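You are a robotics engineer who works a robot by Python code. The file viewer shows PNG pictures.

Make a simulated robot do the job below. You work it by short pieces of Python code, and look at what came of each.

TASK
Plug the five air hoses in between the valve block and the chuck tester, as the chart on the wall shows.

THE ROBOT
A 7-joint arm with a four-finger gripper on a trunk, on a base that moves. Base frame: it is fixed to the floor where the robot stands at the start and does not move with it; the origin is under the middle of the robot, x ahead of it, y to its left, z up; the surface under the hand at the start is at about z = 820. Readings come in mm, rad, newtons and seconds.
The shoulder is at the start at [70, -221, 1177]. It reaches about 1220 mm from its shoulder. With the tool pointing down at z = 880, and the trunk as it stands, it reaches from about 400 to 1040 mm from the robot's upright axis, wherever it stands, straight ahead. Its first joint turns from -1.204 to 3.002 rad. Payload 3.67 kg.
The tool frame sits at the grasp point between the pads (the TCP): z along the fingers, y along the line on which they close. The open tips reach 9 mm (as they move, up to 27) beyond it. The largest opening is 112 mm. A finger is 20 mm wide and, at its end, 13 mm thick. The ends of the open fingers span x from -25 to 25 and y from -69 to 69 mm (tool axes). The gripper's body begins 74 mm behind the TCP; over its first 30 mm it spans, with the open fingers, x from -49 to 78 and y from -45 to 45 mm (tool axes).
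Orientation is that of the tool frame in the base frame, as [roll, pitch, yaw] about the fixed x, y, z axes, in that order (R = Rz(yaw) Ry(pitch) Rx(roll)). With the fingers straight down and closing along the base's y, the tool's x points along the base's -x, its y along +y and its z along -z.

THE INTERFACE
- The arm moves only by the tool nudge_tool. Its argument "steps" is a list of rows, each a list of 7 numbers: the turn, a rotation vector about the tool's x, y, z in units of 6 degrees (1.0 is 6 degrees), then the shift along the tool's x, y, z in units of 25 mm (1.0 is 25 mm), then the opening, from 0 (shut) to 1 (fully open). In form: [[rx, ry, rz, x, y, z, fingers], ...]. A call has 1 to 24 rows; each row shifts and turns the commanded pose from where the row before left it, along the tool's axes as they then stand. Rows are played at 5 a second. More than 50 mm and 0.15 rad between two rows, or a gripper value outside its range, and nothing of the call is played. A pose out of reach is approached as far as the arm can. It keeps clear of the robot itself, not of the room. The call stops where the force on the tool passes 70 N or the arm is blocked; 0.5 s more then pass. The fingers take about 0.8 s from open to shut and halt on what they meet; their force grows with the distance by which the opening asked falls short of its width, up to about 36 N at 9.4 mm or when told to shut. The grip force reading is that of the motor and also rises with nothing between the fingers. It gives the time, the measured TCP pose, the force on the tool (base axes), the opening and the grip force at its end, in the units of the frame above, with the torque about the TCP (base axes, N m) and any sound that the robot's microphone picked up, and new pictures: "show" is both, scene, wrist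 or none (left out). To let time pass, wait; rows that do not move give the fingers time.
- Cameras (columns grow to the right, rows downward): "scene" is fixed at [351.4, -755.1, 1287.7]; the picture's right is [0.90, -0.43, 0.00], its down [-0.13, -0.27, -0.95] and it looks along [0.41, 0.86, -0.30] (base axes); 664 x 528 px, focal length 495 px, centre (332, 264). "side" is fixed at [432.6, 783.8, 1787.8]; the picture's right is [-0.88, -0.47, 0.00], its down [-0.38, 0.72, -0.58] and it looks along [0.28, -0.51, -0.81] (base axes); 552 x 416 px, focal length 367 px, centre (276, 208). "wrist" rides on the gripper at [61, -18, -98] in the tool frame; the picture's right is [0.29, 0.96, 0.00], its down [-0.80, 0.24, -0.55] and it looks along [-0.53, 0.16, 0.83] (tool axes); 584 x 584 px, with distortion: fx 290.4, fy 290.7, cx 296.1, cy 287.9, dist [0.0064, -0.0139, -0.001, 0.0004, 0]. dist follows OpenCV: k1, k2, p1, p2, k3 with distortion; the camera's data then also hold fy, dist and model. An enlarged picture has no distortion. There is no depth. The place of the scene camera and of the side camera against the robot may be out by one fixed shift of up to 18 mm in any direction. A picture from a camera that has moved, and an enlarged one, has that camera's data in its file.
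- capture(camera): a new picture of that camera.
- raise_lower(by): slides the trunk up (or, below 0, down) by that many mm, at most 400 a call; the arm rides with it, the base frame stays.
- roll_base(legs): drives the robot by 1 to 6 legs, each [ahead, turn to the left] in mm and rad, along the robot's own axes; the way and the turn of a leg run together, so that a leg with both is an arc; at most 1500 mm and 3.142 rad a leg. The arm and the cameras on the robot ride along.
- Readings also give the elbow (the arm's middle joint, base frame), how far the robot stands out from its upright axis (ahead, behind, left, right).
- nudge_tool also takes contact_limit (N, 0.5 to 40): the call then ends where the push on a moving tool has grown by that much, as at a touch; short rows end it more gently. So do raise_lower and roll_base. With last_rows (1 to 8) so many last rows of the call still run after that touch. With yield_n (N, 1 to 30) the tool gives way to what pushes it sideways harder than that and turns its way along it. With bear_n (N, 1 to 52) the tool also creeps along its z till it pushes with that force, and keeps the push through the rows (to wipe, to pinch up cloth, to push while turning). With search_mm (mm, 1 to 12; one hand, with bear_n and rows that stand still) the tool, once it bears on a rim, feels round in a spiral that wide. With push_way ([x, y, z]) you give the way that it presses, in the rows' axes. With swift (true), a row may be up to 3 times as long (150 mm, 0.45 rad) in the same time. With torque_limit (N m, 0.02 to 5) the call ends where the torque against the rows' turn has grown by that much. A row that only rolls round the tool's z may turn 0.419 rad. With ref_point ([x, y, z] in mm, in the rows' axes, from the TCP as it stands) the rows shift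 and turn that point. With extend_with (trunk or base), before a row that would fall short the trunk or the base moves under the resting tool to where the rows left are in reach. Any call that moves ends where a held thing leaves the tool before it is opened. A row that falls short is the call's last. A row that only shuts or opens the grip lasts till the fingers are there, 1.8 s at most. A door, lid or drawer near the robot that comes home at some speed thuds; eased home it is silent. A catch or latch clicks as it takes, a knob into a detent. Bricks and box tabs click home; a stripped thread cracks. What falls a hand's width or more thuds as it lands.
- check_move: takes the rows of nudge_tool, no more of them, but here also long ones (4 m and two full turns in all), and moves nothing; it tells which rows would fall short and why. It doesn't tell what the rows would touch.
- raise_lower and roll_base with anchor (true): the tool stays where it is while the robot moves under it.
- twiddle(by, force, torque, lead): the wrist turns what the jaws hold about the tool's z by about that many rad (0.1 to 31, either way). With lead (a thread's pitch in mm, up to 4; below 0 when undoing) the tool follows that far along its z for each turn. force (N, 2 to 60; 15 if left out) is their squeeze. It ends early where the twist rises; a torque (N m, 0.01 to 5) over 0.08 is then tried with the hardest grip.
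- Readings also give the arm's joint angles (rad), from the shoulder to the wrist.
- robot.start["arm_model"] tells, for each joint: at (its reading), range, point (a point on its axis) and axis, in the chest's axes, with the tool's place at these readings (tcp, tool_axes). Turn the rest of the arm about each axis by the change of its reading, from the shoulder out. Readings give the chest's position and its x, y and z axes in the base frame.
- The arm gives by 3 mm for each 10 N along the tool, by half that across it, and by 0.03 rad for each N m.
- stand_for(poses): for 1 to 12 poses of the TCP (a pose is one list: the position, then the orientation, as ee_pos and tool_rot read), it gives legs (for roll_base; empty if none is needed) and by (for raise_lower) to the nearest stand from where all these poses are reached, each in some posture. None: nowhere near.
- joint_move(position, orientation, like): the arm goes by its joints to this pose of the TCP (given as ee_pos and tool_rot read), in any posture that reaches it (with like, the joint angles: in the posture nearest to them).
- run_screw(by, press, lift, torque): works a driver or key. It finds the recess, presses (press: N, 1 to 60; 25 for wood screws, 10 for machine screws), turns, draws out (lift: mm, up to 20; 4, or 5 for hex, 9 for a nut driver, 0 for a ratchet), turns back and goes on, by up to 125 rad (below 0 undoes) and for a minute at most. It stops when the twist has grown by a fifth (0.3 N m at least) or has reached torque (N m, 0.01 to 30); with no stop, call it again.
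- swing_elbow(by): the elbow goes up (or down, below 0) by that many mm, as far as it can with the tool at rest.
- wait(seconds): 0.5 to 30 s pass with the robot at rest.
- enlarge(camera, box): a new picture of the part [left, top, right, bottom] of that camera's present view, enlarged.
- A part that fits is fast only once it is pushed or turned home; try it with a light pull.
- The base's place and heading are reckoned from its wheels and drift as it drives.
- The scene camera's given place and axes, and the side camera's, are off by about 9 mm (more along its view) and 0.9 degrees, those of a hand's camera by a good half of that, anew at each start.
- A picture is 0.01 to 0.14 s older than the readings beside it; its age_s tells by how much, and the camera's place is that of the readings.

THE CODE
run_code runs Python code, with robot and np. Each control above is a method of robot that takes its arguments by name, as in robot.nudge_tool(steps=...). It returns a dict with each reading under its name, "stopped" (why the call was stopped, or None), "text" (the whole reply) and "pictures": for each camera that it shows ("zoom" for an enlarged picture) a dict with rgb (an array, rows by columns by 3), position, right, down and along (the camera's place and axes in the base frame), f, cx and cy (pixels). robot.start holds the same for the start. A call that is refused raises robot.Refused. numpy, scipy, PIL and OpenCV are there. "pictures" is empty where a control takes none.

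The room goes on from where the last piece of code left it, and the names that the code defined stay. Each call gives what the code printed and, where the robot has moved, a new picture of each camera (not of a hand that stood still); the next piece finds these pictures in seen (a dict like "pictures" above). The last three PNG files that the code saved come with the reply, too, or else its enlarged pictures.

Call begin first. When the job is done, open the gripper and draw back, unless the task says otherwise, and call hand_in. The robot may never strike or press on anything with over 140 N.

Request:
begin()

```text
The code runs in /workdir/runs/start0.
t: 0.0
ee_pos: [664.7, -181.1, 1198.1]
tool_rot: [-3.141, -0.001, 3.141]
force: [-0.2, 0.5, 0.4]
ft_torque: [0.01, -0.01, -0.02]
grip_width: 112.2
grasp_force: 0.1
joint angles: [2.857, -0.056, 0.038, 1.897, 0.052, -0.958, 0.023]
elbow: [248.2, -193.5, 1665.4]
trunk travel left (down, up): [-625.0, 215.0]
robot x, y, heading: [-1.7, 2.1, -0.002]
stands out: [718.0, 280.0, 300.0, 300.0]
chest position: [0.7, -0.4, 1175.7]
chest axes: [[1.0, 0.0, -0.0001], [0.0, 1.0, 0.0002], [0.0001, -0.0002, 1.0]]
at 0 s; pictures: scene, wrist, side
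```

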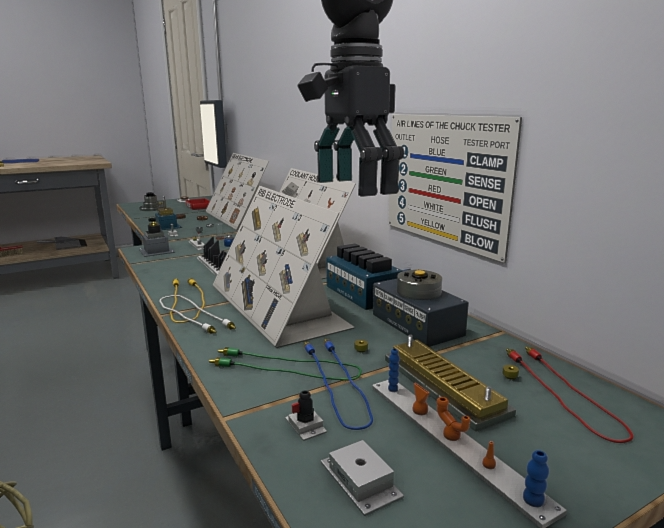

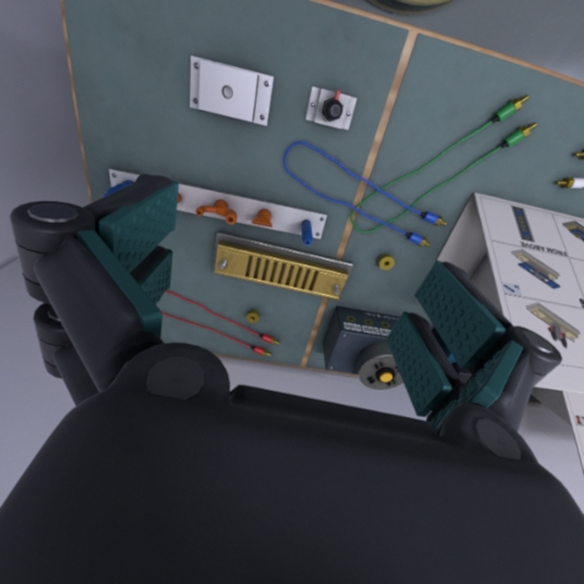

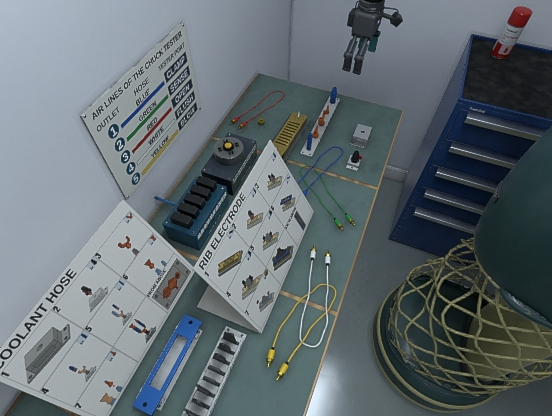

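```python
import json
print(robot.start.keys())
print(robot.start['text'])
print(robot.start['arm_model'])
for k,v in robot.start['pictures'].items():
    print(k,{a:b for a,b in v.items() if a!='rgb'})
from PIL import Image
def save(p,name):
    Image.fromarray(p['rgb']).save(name)
r=robot.enlarge(camera='scene',box=[380,105,530,270]); save(r['pictures']['zoom'],'a.png')
r=robot.enlarge(camera='scene',box=[315,230,475,355]); save(r['pictures']['zoom'],'b.png')
r=robot.enlarge(camera='side',box=[140,120,280,260]); save(r['pictures']['zoom'],'c.png')
print({a:b for a,b in r['pictures']['zoom'].items() if a!='rgb'}, r['pictures']['zoom']['rgb'].shape)
```

```text
dict_keys(['stopped', 'text', 't', 'ee_pos', 'tool_rot', 'force', 'ft_torque', 'grip_width', 'grasp_force', 'joint angles', 'elbow', 'trunk travel left (down, up)', 'robot x, y, heading', 'stands out', 'chest position', 'chest axes', 'pictures', 'arm_model'])
t: 0.0
ee_pos: [664.7, -181.1, 1198.1]
tool_rot: [-3.141, -0.001, 3.141]
force: [-0.2, 0.5, 0.4]
ft_torque: [0.01, -0.01, -0.02]
grip_width: 112.2
grasp_force: 0.1
joint angles: [2.857, -0.056, 0.038, 1.897, 0.052, -0.958, 0.023]
elbow: [248.2, -193.5, 1665.4]
trunk travel left (down, up): [-625.0, 215.0]
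robot x, y, heading: [-1.7, 2.1, -0.002]
stands out: [718.0, 280.0, 300.0, 300.0]
chest position: [0.7, -0.4, 1175.7]
chest axes: [[1.0, 0.0, -0.0001], [0.0, 1.0, 0.0002], [0.0001, -0.0002, 1.0]]
{'at': [2.8578, -0.0562, 0.03787, 1.8977, 0.05288, -0.95801, 0.02199], 'range': [[-1.15192, 2.96706], [-0.40143, 2.56563], [-2.56563, 2.56563], [0.03491, 2.51327], [-2.86234, 2.86234], [-2.00713, 2.00713], [-3.00197, 3.00197]], 'point': [[69.8, -135.9, 0.1], [69.8, -221.2, 0.1], [113.4, -212.4, 149.7], [250.2, -190.5, 488.3], [396.8, -185.4, 429.9], [663.9, -179.6, 242.3], [663.9, -179.6, 187.3]], 'axis': [[0.0, -1.0, 0.0002], [0.96, -0.0001, -0.2799], [0.2794, 0.0564, 0.9585], [-0.0521, 0.9977, -0.0435], [0.8182, 0.0177, -0.5747], [0.0218, -0.9998, 0.0003], [0.0006, -0.0003, -1.0]], 'slides': [False, False, False, False, False, False, False], 'tcp': [664.0, -179.7, 20.8], 'tool_axes': [[-1.0, 0.0002, -0.0006], [0.0002, 1.0, -0.0003], [0.0006, -0.0003, -1.0]]}
scene {'position': array([ 351.4, -755.1, 1287.7]), 'right': array([ 0.9044, -0.4266,  0.    ]), 'down': array([-0.129 , -0.2735, -0.9532]), 'along': array([ 0.4066,  0.8621, -0.3024]), 'f': 495.4, 'cx': 332.0, 'cy': 264.0, 'age_s': 0.019}
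wrist {'position': array([ 603.8, -196.8, 1294. ]), 'right': array([-2.894e-01,  9.572e-01,  3.000e-04]), 'down': array([0.7967, 0.2407, 0.5543]), 'along': array([ 0.5306,  0.1607, -0.8323]), 'f': 290.4, 'cx': 296.1, 'cy': 287.9, 'fy': 290.7, 'dist': array([ 0.0064, -0.0139, -0.001 ,  0.0004,  0.    ]), 'model': 'radial', 'age_s': 0.03}
side {'position': array([ 432.6,  783.8, 1787.8]), 'right': array([-0.8813, -0.4725,  0.    ]), 'down': array([-0.3835,  0.7153, -0.5842]), 'along': array([ 0.2761, -0.5149, -0.8116]), 'f': 367.3, 'cx': 276.0, 'cy': 208.0, 'age_s': 0.032}
{'position': array([ 432.6,  783.8, 1787.8]), 'right': array([-0.8813, -0.4725,  0.    ]), 'down': array([-0.3835,  0.7153, -0.5842]), 'along': array([ 0.2761, -0.5149, -0.8116]), 'f': 1091.5, 'cx': 472.1, 'cy': 261.5, 'age_s': 0.032} (416, 552, 3)
at 0 s; pictures: a.png, b.png, c.png
```

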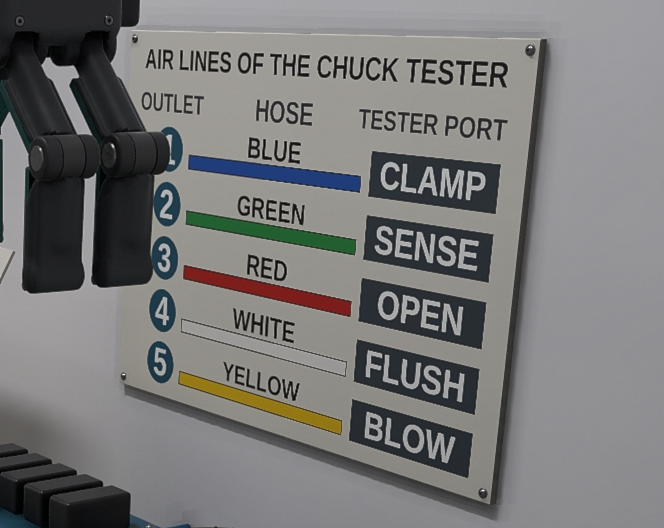

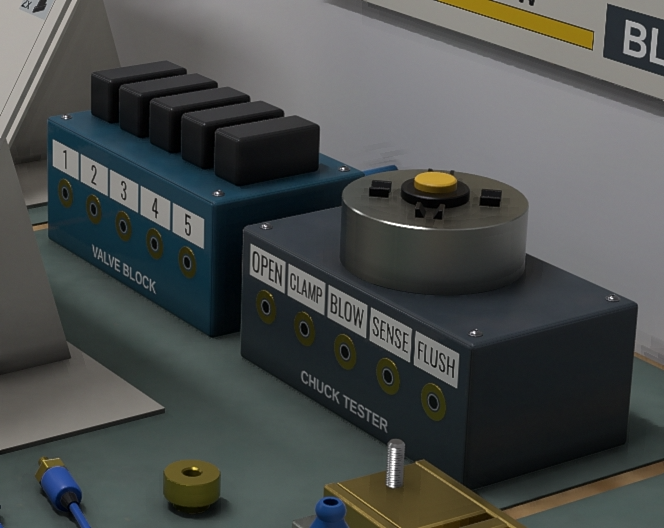

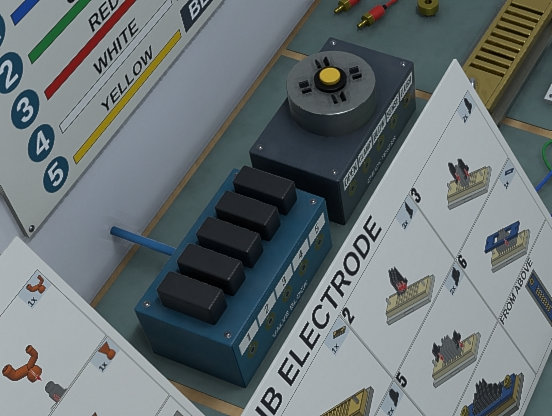

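```python
r=robot.enlarge(camera='scene',box=[150,260,400,440]); save(r['pictures']['zoom'],'a.png')
r=robot.enlarge(camera='wrist',box=[380,70,584,274]); save(r['pictures']['zoom'],'b.png')
r=robot.enlarge(camera='side',box=[180,120,400,390]); save(r['pictures']['zoom'],'c.png')
```

```text
at 0 s; pictures: a.png, b.png, c.png
```

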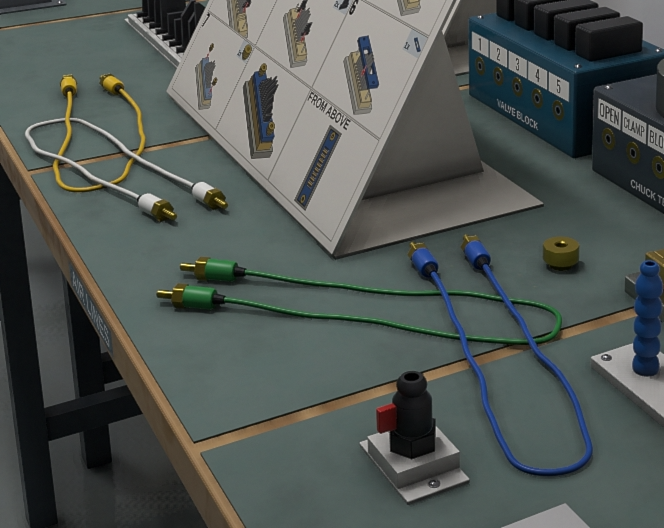

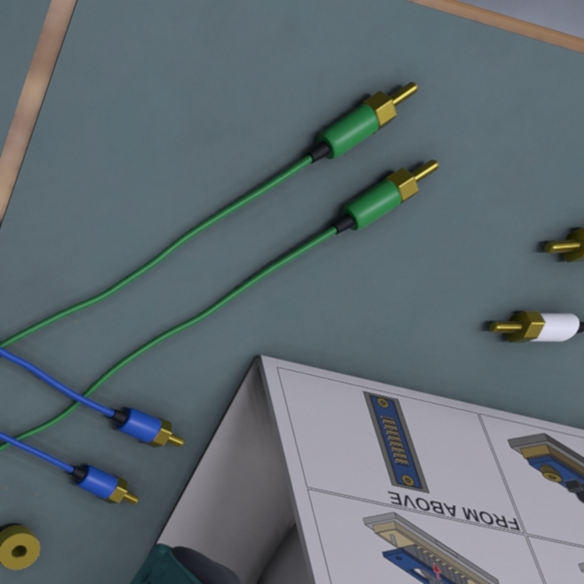

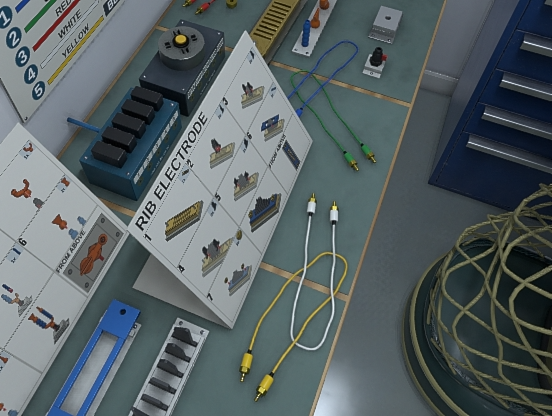

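```python
import cv2
from scipy.spatial.transform import Rotation as Rot
np.set_printoptions(precision=2,suppress=True,linewidth=160)
def ray(p,u,v):
    if 'dist' in p and p.get('dist') is not None:
        K=np.array([[p['f'],0,p['cx']],[0,p.get('fy',p['f']),p['cy']],[0,0,1]])
        x,y=cv2.undistortPoints(np.array([[[u,v]]],float),K,np.array(p['dist'],float))[0,0]
    else:
        x=(u-p['cx'])/p['f']; y=(v-p['cy'])/p.get('fy',p['f'])
    d=x*np.array(p['right'])+y*np.array(p['down'])+np.array(p['along'])
    return np.array(p['position'],float),d/np.linalg.norm(d)
def onz(p,u,v,z=820):
    o,d=ray(p,u,v); return o+d*(z-o[2])/d[2]
def onplane(p,u,v,p0,n):
    o,d=ray(p,u,v); return o+d*np.dot(np.array(p0)-o,n)/np.dot(d,n)
def proj(p,X):
    q=np.array(X,float)-p['position']
    c=np.array([q@p['right'],q@p['down'],q@p['along']])
    if 'dist' in p and p.get('dist') is not None:
        K=np.array([[p['f'],0,p['cx']],[0,p.get('fy',p['f']),p['cy']],[0,0,1]])
        return cv2.projectPoints(c.reshape(1,3),np.zeros(3),np.zeros(3),K,np.array(p['dist'],float))[0].ravel()
    return np.array([p['cx']+p['f']*c[0]/c[2],p['cy']+p.get('fy',p['f'])*c[1]/c[2]])
def tri(obs):
    A=np.zeros((3,3));b=np.zeros(3);rs=[]
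    for p,u,v in obs:
        o,d=ray(p,u,v);M=np.eye(3)-np.outer(d,d);A+=M;b+=M@o;rs.append((o,M))
    X=np.linalg.solve(A,b)
    return X,[round(float(np.linalg.norm(M@(X-o))),1) for o,M in rs]
S=robot.start['pictures']['scene'];W=robot.start['pictures']['wrist'];D=robot.start['pictures']['side']
for n,(u,v) in dict(tester_bl=(374,316),tester_br=(428,346),tester_back=(466,335),valve_br=(366,309),valve_bl=(327,286),easel_front_r=(278,346),easel_back_r=(354,327),easel_front_l=(212,286),green1=(230,351),green2=(222,362),blue1=(310,349),blue2=(328,345),red1=(514,355),red2=(535,354),white1=(208,328),white2=(228,323),y1=(175,283),y2=(193,283),nut=(361,349)).items():
    print(n,onz(S,u,v,822))
print()
for n,(u,v) in dict(easel_front_r=(314,213),easel_front_l=(261,334),easel_back_l=(198,307),g1=(350,219),g2=(339,223),w1=(313,255),w2=(328,259),y1=(271,356),y2=(283,370),valve_bl=(198,250)).items():
    print(n,onz(D,u,v,822))
print('easel top r',tri([(S,252,187),(D,273,140)]),tri([(S,341,212),(D,273,140)]),'l',tri([(S,252,187),(D,195,265)]))
print('yellow button',tri([(S,420,273),(D,229,146),(W,386,377)]))
print('easel fr',tri([(S,278,346),(D,314,213),(W,472,193)]))
```

```text
tester_bl [894.95 167.41 822.  ]
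tester_br [918.63 -12.13 822.  ]
tester_back [1022.61   -4.58  822.  ]
valve_br [898.47 212.23 822.  ]
valve_bl [880.61 398.93 822.  ]
easel_front_r [641.51 118.59 822.  ]
easel_back_r [824.51 133.58 822.  ]
easel_front_l [597.   532.71 822.  ]
green1 [547.41 138.94 822.  ]
green2 [522.39 101.17 822.  ]
blue1 [695.52  78.57 822.  ]
blue2 [735.75  79.07 822.  ]
red1 [1048.9  -116.14  822.  ]
red2 [1089.52 -130.73  822.  ]
white1 [530.4  266.54 822.  ]
white2 [576.88 273.98 822.  ]
y1 [509.45 600.69 822.  ]
y2 [554.6  579.39 822.  ]
nut [788.58  34.68 822.  ]

easel_front_r [644.37 130.89 822.  ]
easel_front_l [604.89 545.   822.  ]
easel_back_l [791.28 562.78 822.  ]
g1 [534.01  98.06 822.  ]
g2 [558.92 128.65 822.  ]
w1 [583.24 270.62 822.  ]
w2 [538.71 261.83 822.  ]
y1 [555.81 580.64 822.  ]
y2 [514.04 595.55 822.  ]
valve_bl [893.73 417.92 822.  ]
easel top r (array([ 687.99,  244.89, 1158.72]), [55.9, 55.9]) (array([ 790.32,  136.61, 1082.17]), [2.2, 2.2]) l (array([ 739.78,  554.37, 1085.29]), [11.8, 11.8])
yellow button (array([972.77,  95.57, 936.59]), [5.4, 2.1, 5.6])
easel fr (array([646.65, 123.07, 814.08]), [5.6, 2.1, 6.2])
at 0 s; pictures: none, as the robot has not moved
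```

```python
import time
last=robot.start
GRIP=1.0
def Rof(r): return Rot.from_euler('xyz',r['tool_rot']).as_matrix()
def pose(): return np.array(last['ee_pos'],float),Rof(last)
RD=np.diag([-1.,1,-1])
def Rz(a): return Rot.from_euler('z',a,degrees=True).as_matrix()
def Ry(a): return Rot.from_euler('y',a,degrees=True).as_matrix()
def Rx(a): return Rot.from_euler('x',a,degrees=True).as_matrix()
def mkrows(p0,R0,p1,R1,g,step=35,rstep=0.11,n=None):
    rv=Rot.from_matrix(R0.T@R1).as_rotvec()
    if n is None: n=max(1,int(np.ceil(np.linalg.norm(p1-p0)/step)),int(np.ceil(np.linalg.norm(rv)/rstep)))
    rows=[];R=R0.copy();dR=Rot.from_rotvec(rv/n).as_matrix()
    for i in range(n):
        d=R.T@((p1-p0)/n)
        rows.append([float(x) for x in list(rv/n/np.radians(6))+list(d/25)+[g]])
        R=R@dR
    return rows
def brief(r):
    print('t',r['t'],'pos',r['ee_pos'],'rot',r['tool_rot'],'F',r['force'],'T',r['ft_torque'],'w',r['grip_width'],'gf',r['grasp_force'],'STOP:' if r['stopped'] else '',r['stopped'] or '')
    known=('t:','ee_pos','tool_rot','force:','ft_torque','grip_width','grasp_force','joint angles','elbow','trunk travel','robot x','stands out','chest')
    for l in r['text'].split('\n'):
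        if l.strip() and not l.startswith(known): print('   >',l)
def nudge(rows,quiet=False,**kw):
    global last
    r=robot.nudge_tool(steps=rows,**kw); last=r
    if not quiet or r['stopped']: brief(r)
    return r
def goto(p,R=None,g=None,step=35,rstep=0.11,quiet=False,**kw):
    global GRIP
    if g is not None: GRIP=g
    p0,R0=pose()
    if R is None: R=R0
    rows=mkrows(p0,R0,np.array(p,float),R,GRIP,step,rstep)
    for i in range(0,len(rows),24):
        r=nudge(rows[i:i+24],quiet=quiet or i+24<len(rows),**kw)
        if r['stopped']: break
    return r
def check(p,R):
    p0,R0=pose()
    r=robot.check_move(steps=mkrows(p0,R0,np.array(p,float),R,GRIP,n=12)); print(r['text']); return r
def cap(c='wrist'): return robot.capture(camera=c)['pictures'][c]
def zoom(box,c='wrist',name=None):
    p=robot.enlarge(camera=c,box=[int(b) for b in box])['pictures']['zoom']
    if name: save(p,name)
    return p
check([760,-20,1080],Rz(20)@RD)
r=goto([740,-40,1080],Rz(20)@RD)
print(r['joint angles'],r['elbow'])
```

```text
every row is in reach
t 1.7 pos [741.6, -38.3, 1079.2] rot [3.139, -0.001, -2.795] F [-0.5, -0.8, -0.4] T [0.05, 0.06, -0.01] w 112.2 gf 0.1  
   > joints allow a turn about the tool's z of: [0.349, -3.665]
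[2.585, -0.148, 0.222, 1.726, 0.012, -0.843, -0.089] [370.9, -137.3, 1594.3]
at 2 s; pictures: scene, wrist, side
```

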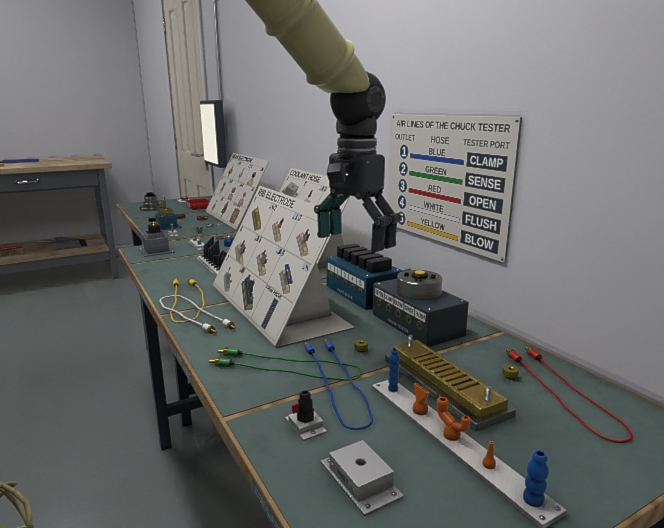

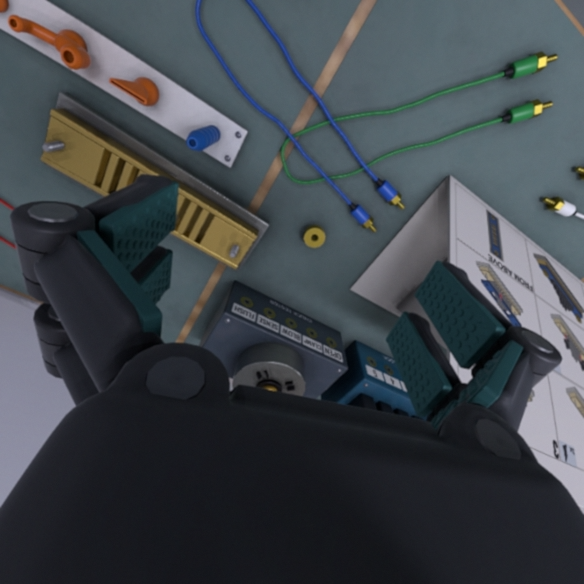

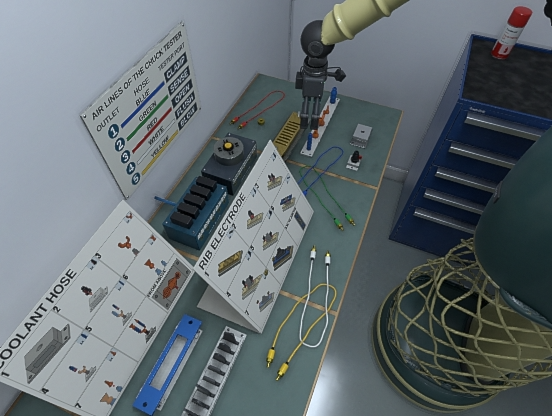

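```python
W1=seen['wrist']
R=Rz(50)@Ry(-25)@RD
check([810,-10,1010],R)
r=goto([810,-10,1010],R)
print(r['joint angles'],r['elbow'])
W2=cap()
```

```text
every row is in reach
t 3.8 pos [805.1, -11.4, 1011.6] rot [-3.135, 0.435, -2.267] F [-0.2, 0.2, 0.7] T [-0.04, -0.02, 0.0] w 112.2 gf 0.0  
   > joints allow a turn about the tool's z of: [2.618, -3.142]
[2.403, 0.117, 0.387, 1.77, -0.188, -0.356, -0.546] [443.3, -268.7, 1535.7]
at 4 s; pictures: scene, wrist, side
```

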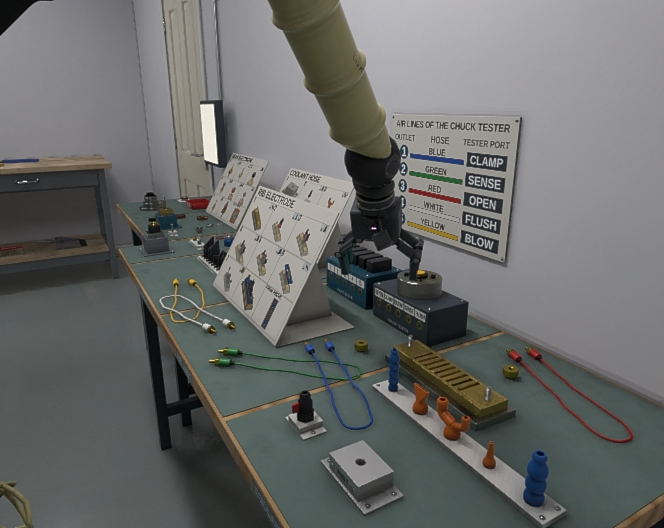

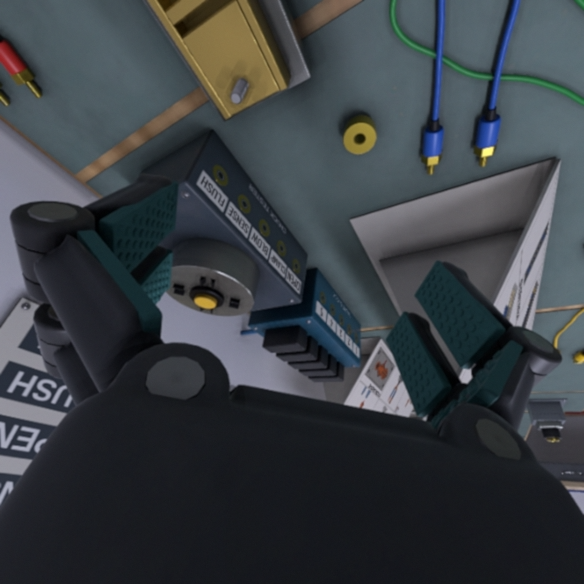

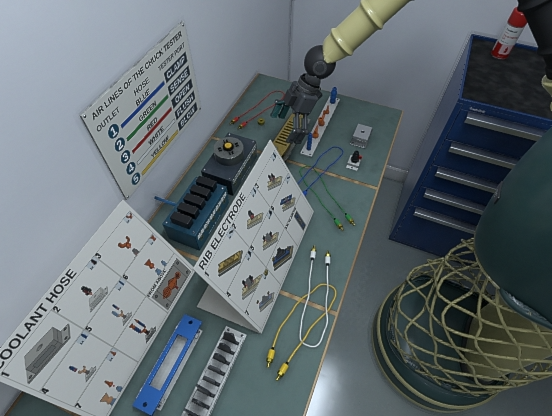

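```python
r=robot.wait(seconds=0.5); last=r; brief(r)
W2=cap()
Z2a=zoom([180,120,330,310],name='a.png')
Z2b=zoom([290,150,570,430],name='b.png')
Z2c=zoom([410,90,510,190],name='c.png')
```

```text
t 4.3 pos [807.4, -12.3, 1011.2] rot [-3.135, 0.436, -2.268] F [-0.3, 0.9, 0.2] T [-0.02, 0.0, 0.01] w 112.2 gf 0.2  
   > mean force: [0.02, 0.2, -0.19]
at 4 s; pictures: scene, wrist, side, a.png, b.png, c.png
```

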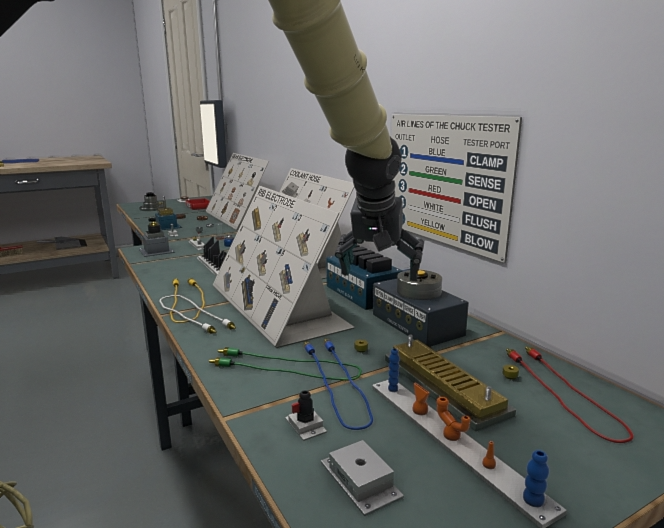

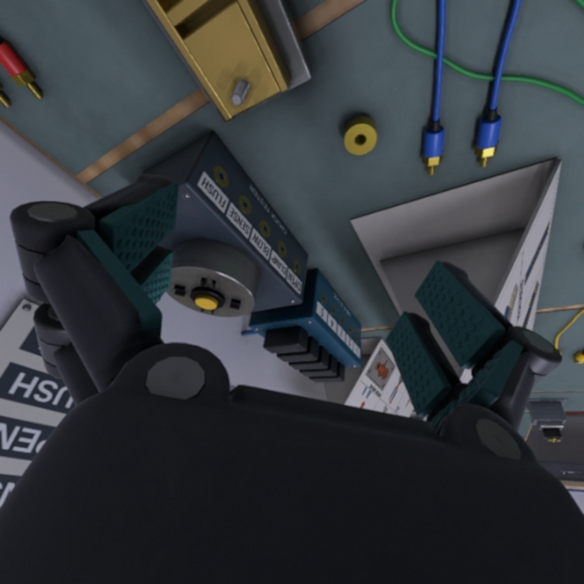

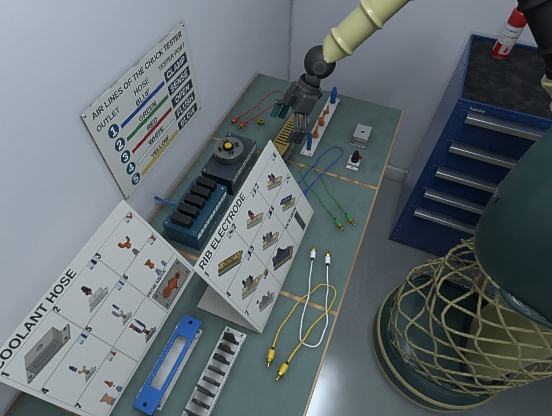

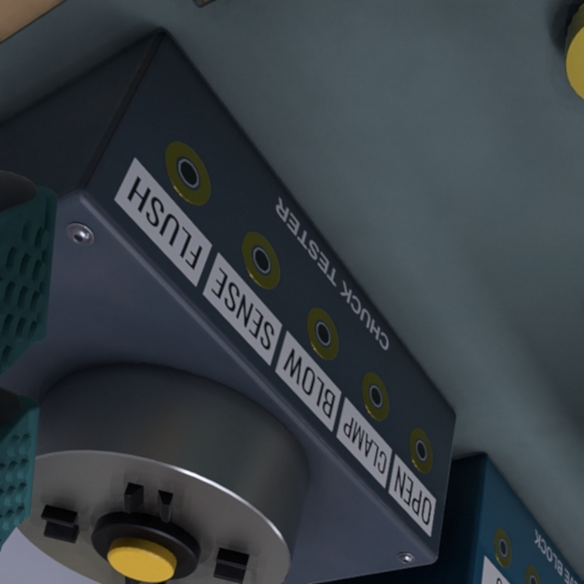

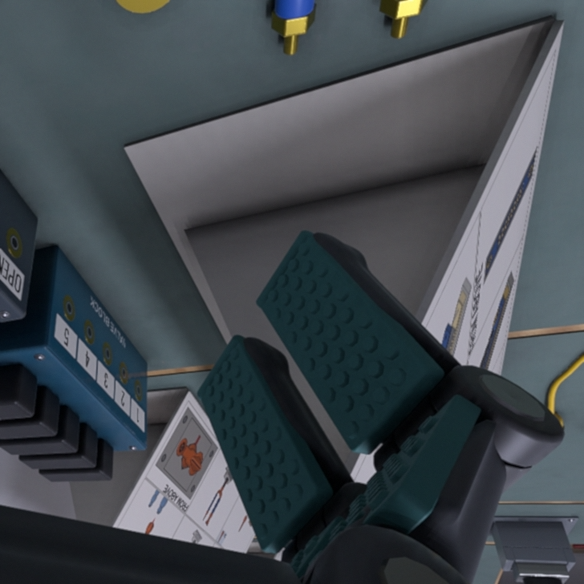

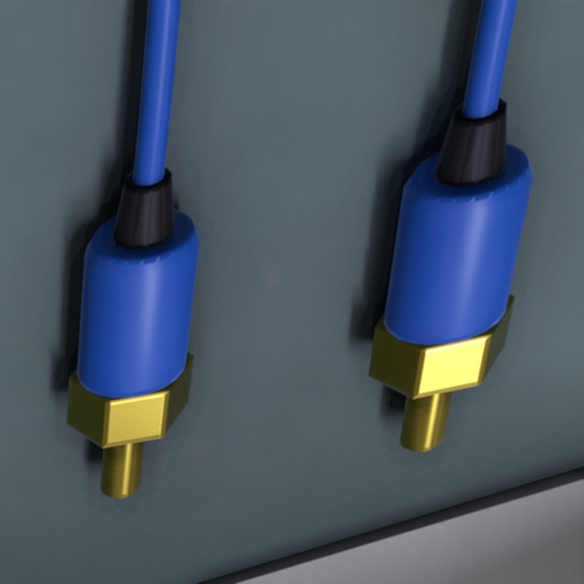

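```python
def settle(n=2,quiet=True):
    return nudge([[0,0,0,0,0,0,GRIP]]*n,quiet=quiet)
def go(p,R=None,g=None,fine=False,**kw):
    r=goto(p,R,g,quiet=True,**kw)
    if r['stopped']: return r
    r=settle()
    if fine:
        for k in range(2):
            p0,R0=pose()
            Rt=R if R is not None else R0
            if np.linalg.norm(p0-p)<0.35 and np.linalg.norm(Rot.from_matrix(R0.T@Rt).as_rotvec())<0.003: break
            r=nudge(mkrows(p0,R0,np.array(p,float),Rt,GRIP)+[[0,0,0,0,0,0,GRIP]]*3,quiet=True)
    brief(r); return r
VIEWS={}
def view(name):
    p=cap(); p['tcp'],p['R']=pose(); VIEWS[name]=p; return p
W2['tcp'],W2['R']=pose(); VIEWS['v2']=W2
go([800,0,1160],Rz(50)@RD)
check([850,270,1160],Rz(70)@RD)
r=go([850,270,1160],Rz(70)@RD)
print(r['joint angles'],r['elbow'])
view('v3')
Z3=zoom([130,100,430,400],name='a.png')
```

```text
t 6.1 pos [801.3, -0.4, 1159.6] rot [3.139, 0.0, -2.264] F [-0.2, -0.3, -0.2] T [-0.03, 0.02, -0.03] w 112.2 gf 0.0  
   > mean force: [0.1, 0.23, 0.29]
   > joints allow a turn about the tool's z of: [0.873, -3.142]
every row is in reach
t 8.7 pos [847.9, 273.7, 1157.9] rot [3.14, 0.005, -1.924] F [-0.7, 0.3, -0.2] T [0.0, -0.06, -0.01] w 112.2 gf 0.0  
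   > mean force: [0.14, 0.02, 0.04]
   > joints allow a turn about the tool's z of: [0.349, -2.618]
[2.196, -0.33, 0.66, 0.834, -0.358, -1.377, -0.499] [478.9, -33.1, 1435.0]
at 9 s; pictures: scene, wrist, side, a.png
```

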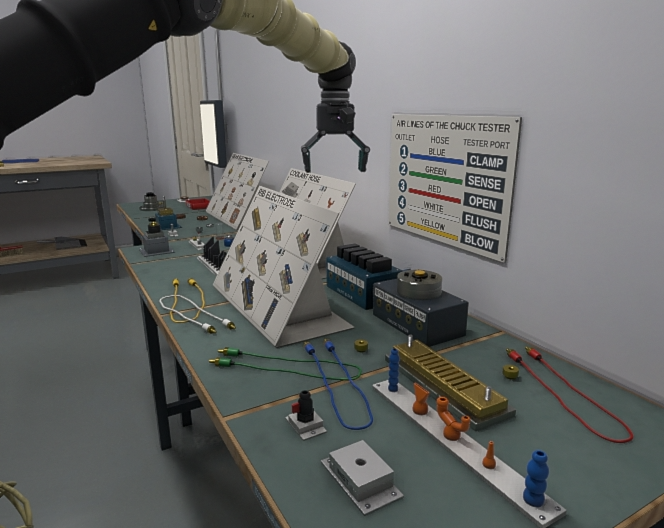

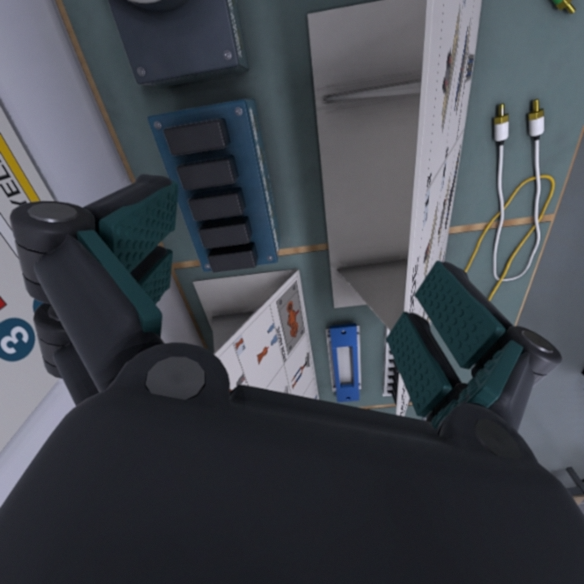

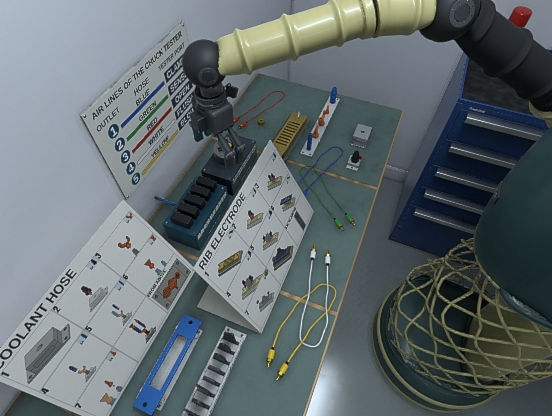

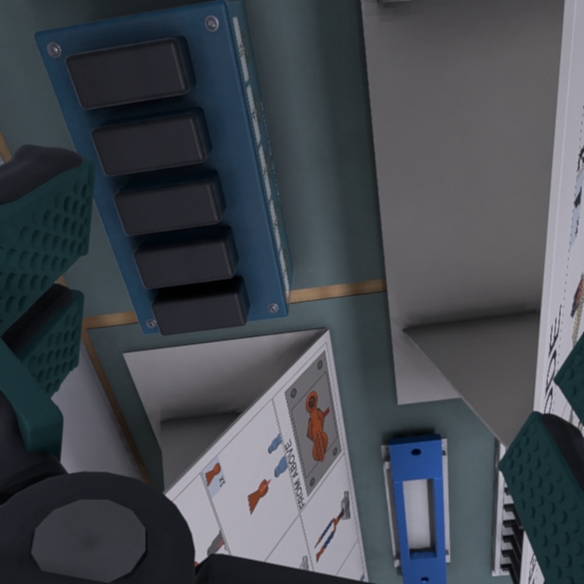

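```python
V=VIEWS['v3']
for n,(u,v) in dict(base_br=(308,13),base_bl=(333,308),g1=(322,98),g1f=(420,88),g2=(337,268),g2f=(406,262),valve_fr=(254,101),valve_fl=(279,248),cool_fr=(298,270),cool_br=(193,281),w1=(501,124),w2=(535,122)).items():
    print(n,onz(V,u,v,820))
for u,v in [(427,0),(421,100),(413,200),(404,300),(396,414)]: print('top',onz(V,u,v,1082))
for u,v in [(436,0),(430,100),(421,200),(411,300)]: print('top f',onz(V,u,v,1082))
print('base corner',tri([(W2,352,218),(V,308,13),(W1,350,290),(S,354,327)]))
print('gusset',tri([(Z2b,187,229),(V,322,98)]))
print('valve screw',tri([(Z2b,39,356),(Z3,211,23)]))
print('valve screw',tri([(Z2b,141,447),(Z3,275,308)]))
print('tester screw',tri([(Z2a,406,557),(V,228,53)]))
```

```text
base_br [825.62 139.86 820.  ]
base_bl [793.78 554.92 820.  ]
g1 [811.12 220.31 820.  ]
g1f [690.15 217.08 820.  ]
g2 [787.81 467.62 820.  ]
g2f [670.63 463.15 820.  ]
valve_fr [896.61 218.23 820.  ]
valve_fl [884.27 423.44 820.  ]
cool_fr [855.31 467.43 820.  ]
cool_br [1043.   478.6  820. ]
w1 [576.73 262.53 820.  ]
w2 [532.18 262.34 820.  ]
top [ 784.82  180.98 1082.  ]
top [ 781.3   218.31 1082.  ]
top [ 777.11  268.79 1082.  ]
top [ 771.52  343.31 1082.  ]
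top [ 758.37  488.71 1082.  ]
top f [ 780.89  181.14 1082.  ]
top f [ 776.78  218.57 1082.  ]
top f [ 772.35  269.09 1082.  ]
top f [ 766.35  343.64 1082.  ]
base corner (array([829.59, 137.4 , 819.09]), [1.7, 4.6, 5.6, 2.7])
gusset (array([813.07, 219.84, 820.92]), [1.9, 1.9])
valve screw (array([908.18, 223.23, 902.26]), [4.1, 4.1])
valve screw (array([889.77, 396.73, 904.27]), [1.1, 1.1])
tester screw (array([910.6 , 174.83, 898.06]), [4.3, 4.3])
at 9 s; pictures: none, as the robot has not moved
```

```python
go([760,0,1170],Rz(20)@RD)
r=go([660,-170,1100],Rz(-27)@RD,g=0.15)
view('v4')
p0,R0=pose()
c=proj(S,p0+np.array([0,0,130]))
ZG=zoom([c[0]-150,c[1]-125,c[0]+150,c[1]+125],'scene')
def overlay_grid(Z,p0,R0,name,xs=range(-100,121,20),zs=range(-280,41,20),y=0):
    im=Z['rgb'].copy()
    for x in xs:
        for z in zs:
            u,v=proj(Z,p0+R0@np.array([x,y,z]))
            cv2.circle(im,(int(round(u)),int(round(v))),2 if (x==0 or z==0) else 1,(255,0,0) if (x==0 or z==0) else (0,255,0),-1)
    im=cv2.resize(im,None,fx=1.6,fy=1.6,interpolation=cv2.INTER_CUBIC)
    Image.fromarray(im).save(name)
overlay_grid(ZG,p0,R0,'a.png')
```

```text
t 11.6 pos [764.2, -1.9, 1174.2] rot [-3.134, 0.0, -2.783] F [0.8, 0.9, 0.2] T [0.0, 0.0, 0.0] w 112.2 gf 0.0  
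   > mean force: [-0.13, 0.26, 0.08]
   > joints allow a turn about the tool's z of: [1.047, -3.665]
t 14.3 pos [658.6, -169.6, 1101.5] rot [-3.141, -0.006, 2.663] F [-0.4, 0.1, -0.7] T [0.03, 0.03, -0.02] w 16.3 gf 0.1  
   > mean force: [0.07, -0.28, 0.22]
   > joints allow a turn about the tool's z of: [1.047, -4.538]
at 14 s; pictures: scene, wrist, side, a.png
```

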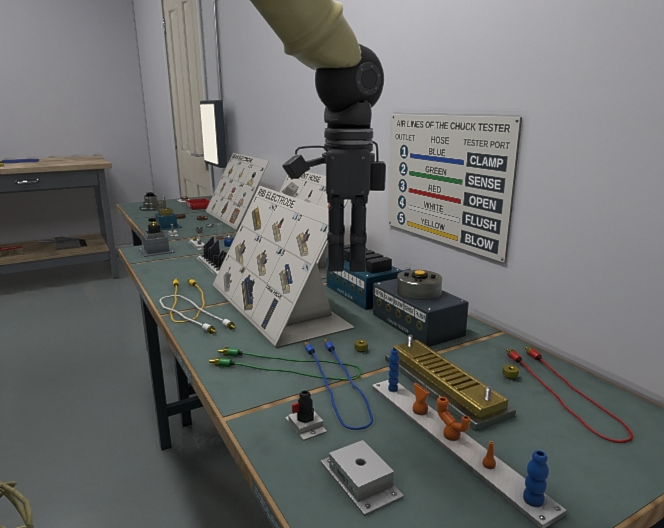

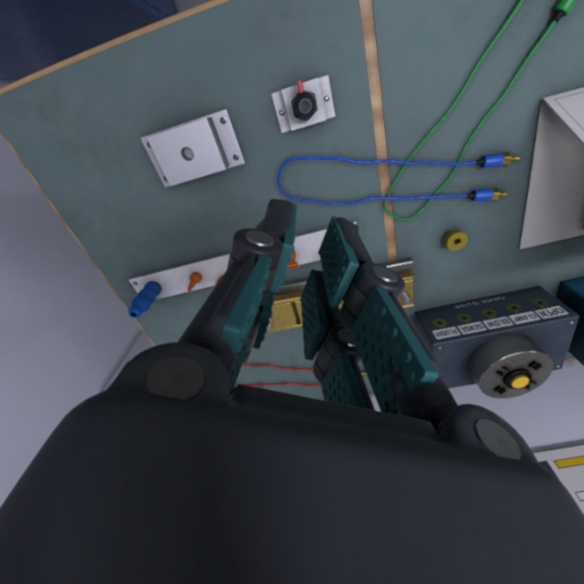

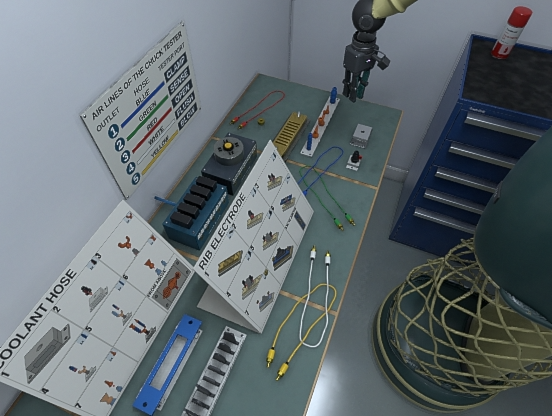

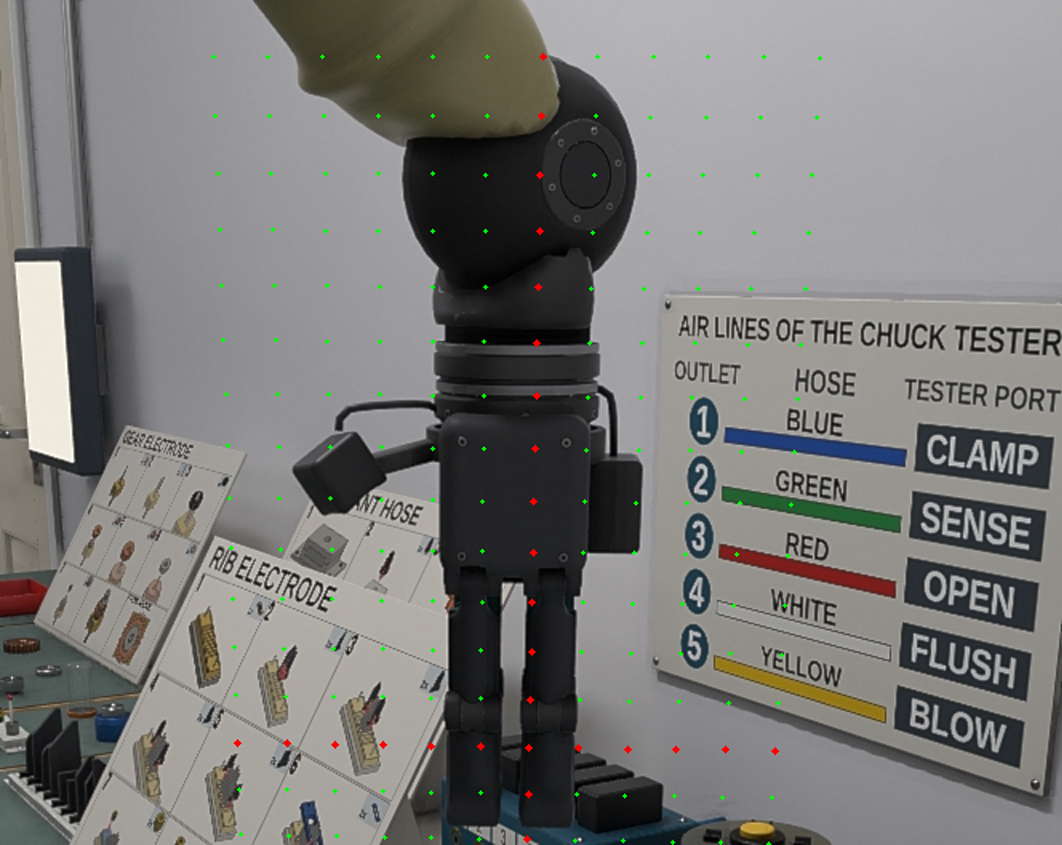

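```python
print(last['joint angles'])
for a in [60,90,120,140,-150,-190,-220,-260]:
    n=int(np.ceil(abs(a)/22))
    r=robot.check_move(steps=[[0,0,a/n/6,0,0,0,GRIP]]*n); print(a,r['text'])
def Rdir(phi): # tool down, tool x pointing to azimuth phi
    return Rz(phi-180)@RD
r=go([700,20,930],Rdir(190),g=0.6)
view('v5')
```

```text
[2.745, -0.005, 0.103, 1.981, -0.047, -0.773, 0.609]
60 every row is in reach
90 every row is in reach
120 every row is in reach
140 every row is in reach
-150 every row is in reach
-190 every row is in reach
-220 every row is in reach
-260 every row is in reach
t 16.9 pos [699.3, 18.6, 927.1] rot [-3.141, 0.003, -2.966] F [0.0, 0.4, 0.2] T [0.01, 0.02, -0.03] w 67.6 gf 0.1  
   > mean force: [-0.31, 0.03, -0.07]
   > joints allow a turn about the tool's z of: [0.524, -4.014]
at 17 s; pictures: scene, wrist, side
```

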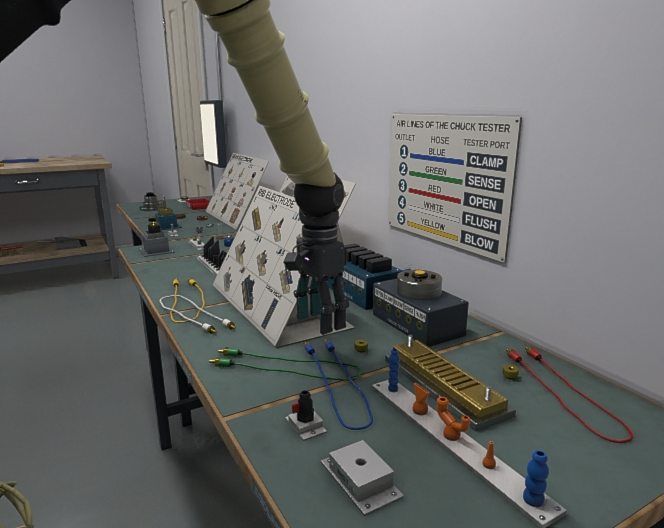

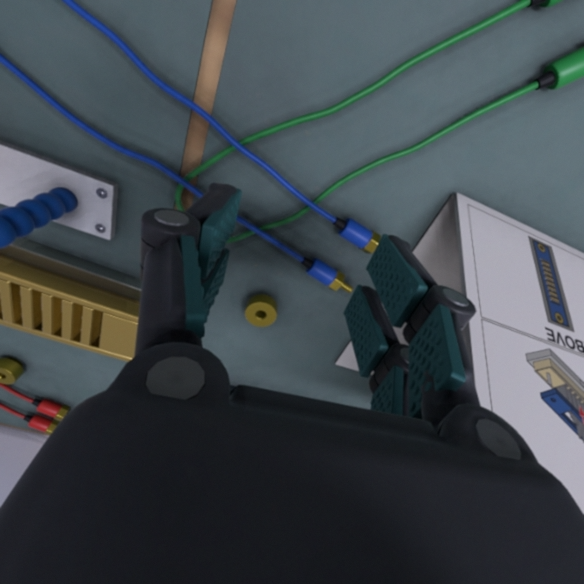

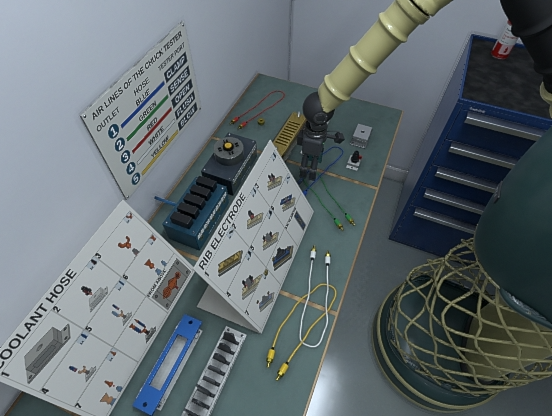

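```python
go([760,0,960],Rdir(190),g=1.0)
r=go([850,45,930],Rz(10)@Ry(-25)@RD,g=1.0)
V=view('v6')
Z6=zoom([190,130,440,380],name='a.png')
```

```text
t 18.4 pos [761.5, 2.2, 960.9] rot [-3.142, 0.0, -2.968] F [0.1, 0.3, 1.0] T [0.01, -0.01, -0.02] w 112.1 gf 0.0  
   > mean force: [0.17, 0.13, -0.03]
   > joints allow a turn about the tool's z of: [0.873, -3.84]
t 20.2 pos [848.1, 47.0, 929.3] rot [-3.139, 0.436, -2.966] F [-0.3, -0.1, 0.5] T [-0.02, 0.01, 0.01] w 112.1 gf 0.1  
   > mean force: [0.22, -0.34, 0.06]
   > joints allow a turn about the tool's z of: [0.175, -4.189]
at 20 s; pictures: scene, wrist, side, a.png
```

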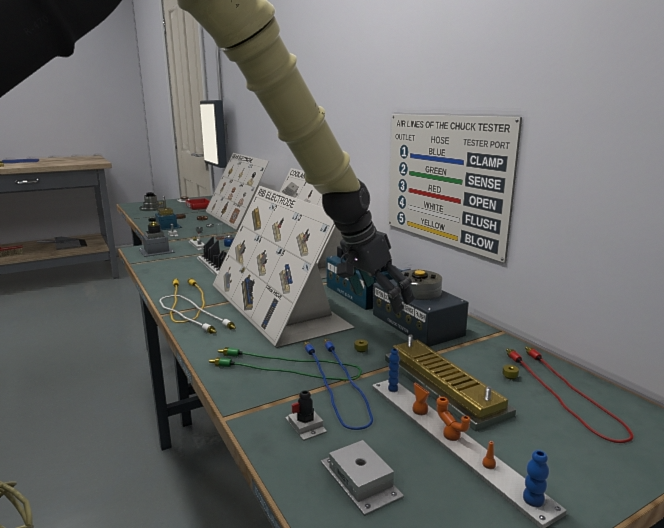

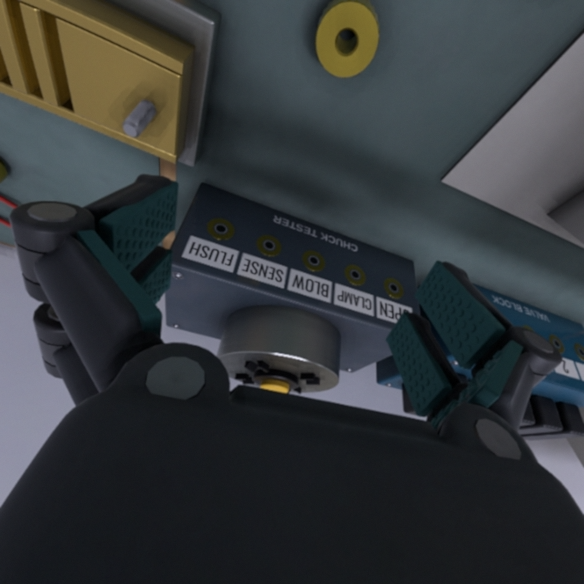

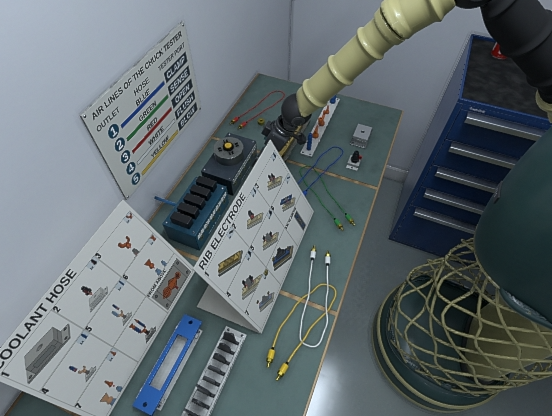

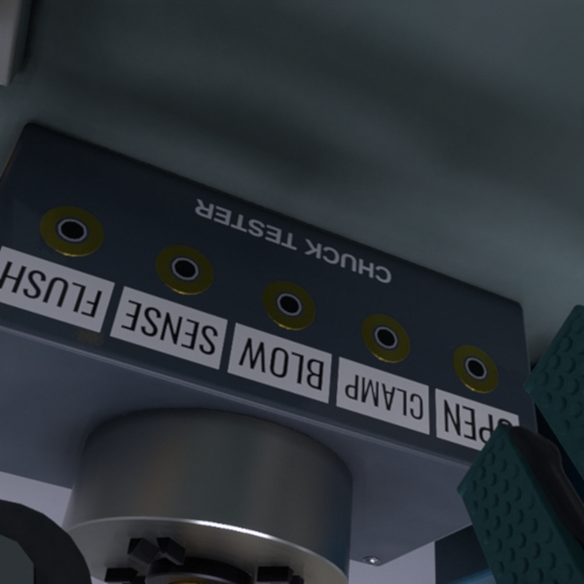

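```python
a=[(188,173),(261,260),(323,333),(375,396),(421,451)]
b=[(72,230),(185,268),(289,304),(386,338),(476,368)]
TN=['FLUSH','SENSE','BLOW','CLAMP','OPEN']
TP={}
for n,x,y in zip(TN,a,b):
    X,e=tri([(Z2a,*x),(Z6,*y)]);TP[n]=X;print(n,X,e)
def projN(p,X):
    q=np.array(X,float).reshape(-1,3)-p['position']
    c=np.stack([q@p['right'],q@p['down'],q@p['along']],1)
    x=c[:,0]/c[:,2];y=c[:,1]/c[:,2]
    if p.get('dist') is not None:
        k1,k2,p1,p2,k3=p['dist'];r2=x*x+y*y;k=1+k1*r2+k2*r2*r2+k3*r2**3
        x,y=x*k+2*p1*x*y+p2*(r2+2*x*x),y*k+p1*(r2+2*y*y)+2*p2*x*y
    return np.stack([p['cx']+p['f']*x,p['cy']+p.get('fy',p['f'])*y],1)
def rectify(p,X0,e1,e2,h1,h2,res=10):
    a=np.arange(-h1*res,h1*res+1)/res;b=np.arange(-h2*res,h2*res+1)/res
    A,B=np.meshgrid(a,b)
    P=np.array(X0)+A[...,None]*np.array(e1)+B[...,None]*np.array(e2)
    uv=projN(p,P).reshape(A.shape+(2,)).astype(np.float32)
    return cv2.remap(p['rgb'],uv[...,0],uv[...,1],cv2.INTER_CUBIC)
d=TP['OPEN']-TP['FLUSH'];print(np.degrees(np.arctan2(-d[0],d[1])),np.linalg.norm(d)/4)
ang=np.arctan2(-d[0],d[1])
EN=np.array([np.cos(ang),np.sin(ang),0]);EY=np.array([-np.sin(ang),np.cos(ang),0]);EZ=np.array([0,0,1.])
z=zoom([proj(V,TP['SENSE'])[0]-49,proj(V,TP['SENSE'])[1]-49,proj(V,TP['SENSE'])[0]+49,proj(V,TP['SENSE'])[1]+49],name='a.png')
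print({k:v for k,v in z.items() if k!='rgb'})
Image.fromarray(rectify(z,TP['SENSE'],-EY,-EZ,15,15,20)).save('b.png')
```

```text
FLUSH [912.26  12.54 863.26] [0.8, 0.8]
SENSE [908.93  46.04 864.07] [1.2, 1.2]
BLOW [905.22  78.95 865.4 ] [1.3, 1.3]
CLAMP [902.57 112.36 865.99] [1.5, 1.5]
OPEN [899.37 145.39 866.75] [2.1, 2.1]
5.544085060018074 33.38053664787839
{'position': array([756.2,  11.8, 991.3]), 'right': array([-0.42,  0.9 , -0.12]), 'down': array([0.44, 0.32, 0.84]), 'along': array([ 0.79,  0.3 , -0.53]), 'f': 1730.8, 'cx': 453.5, 'cy': 541.0, 'age_s': 0.039}
at 20 s; pictures: a.png, b.png
```

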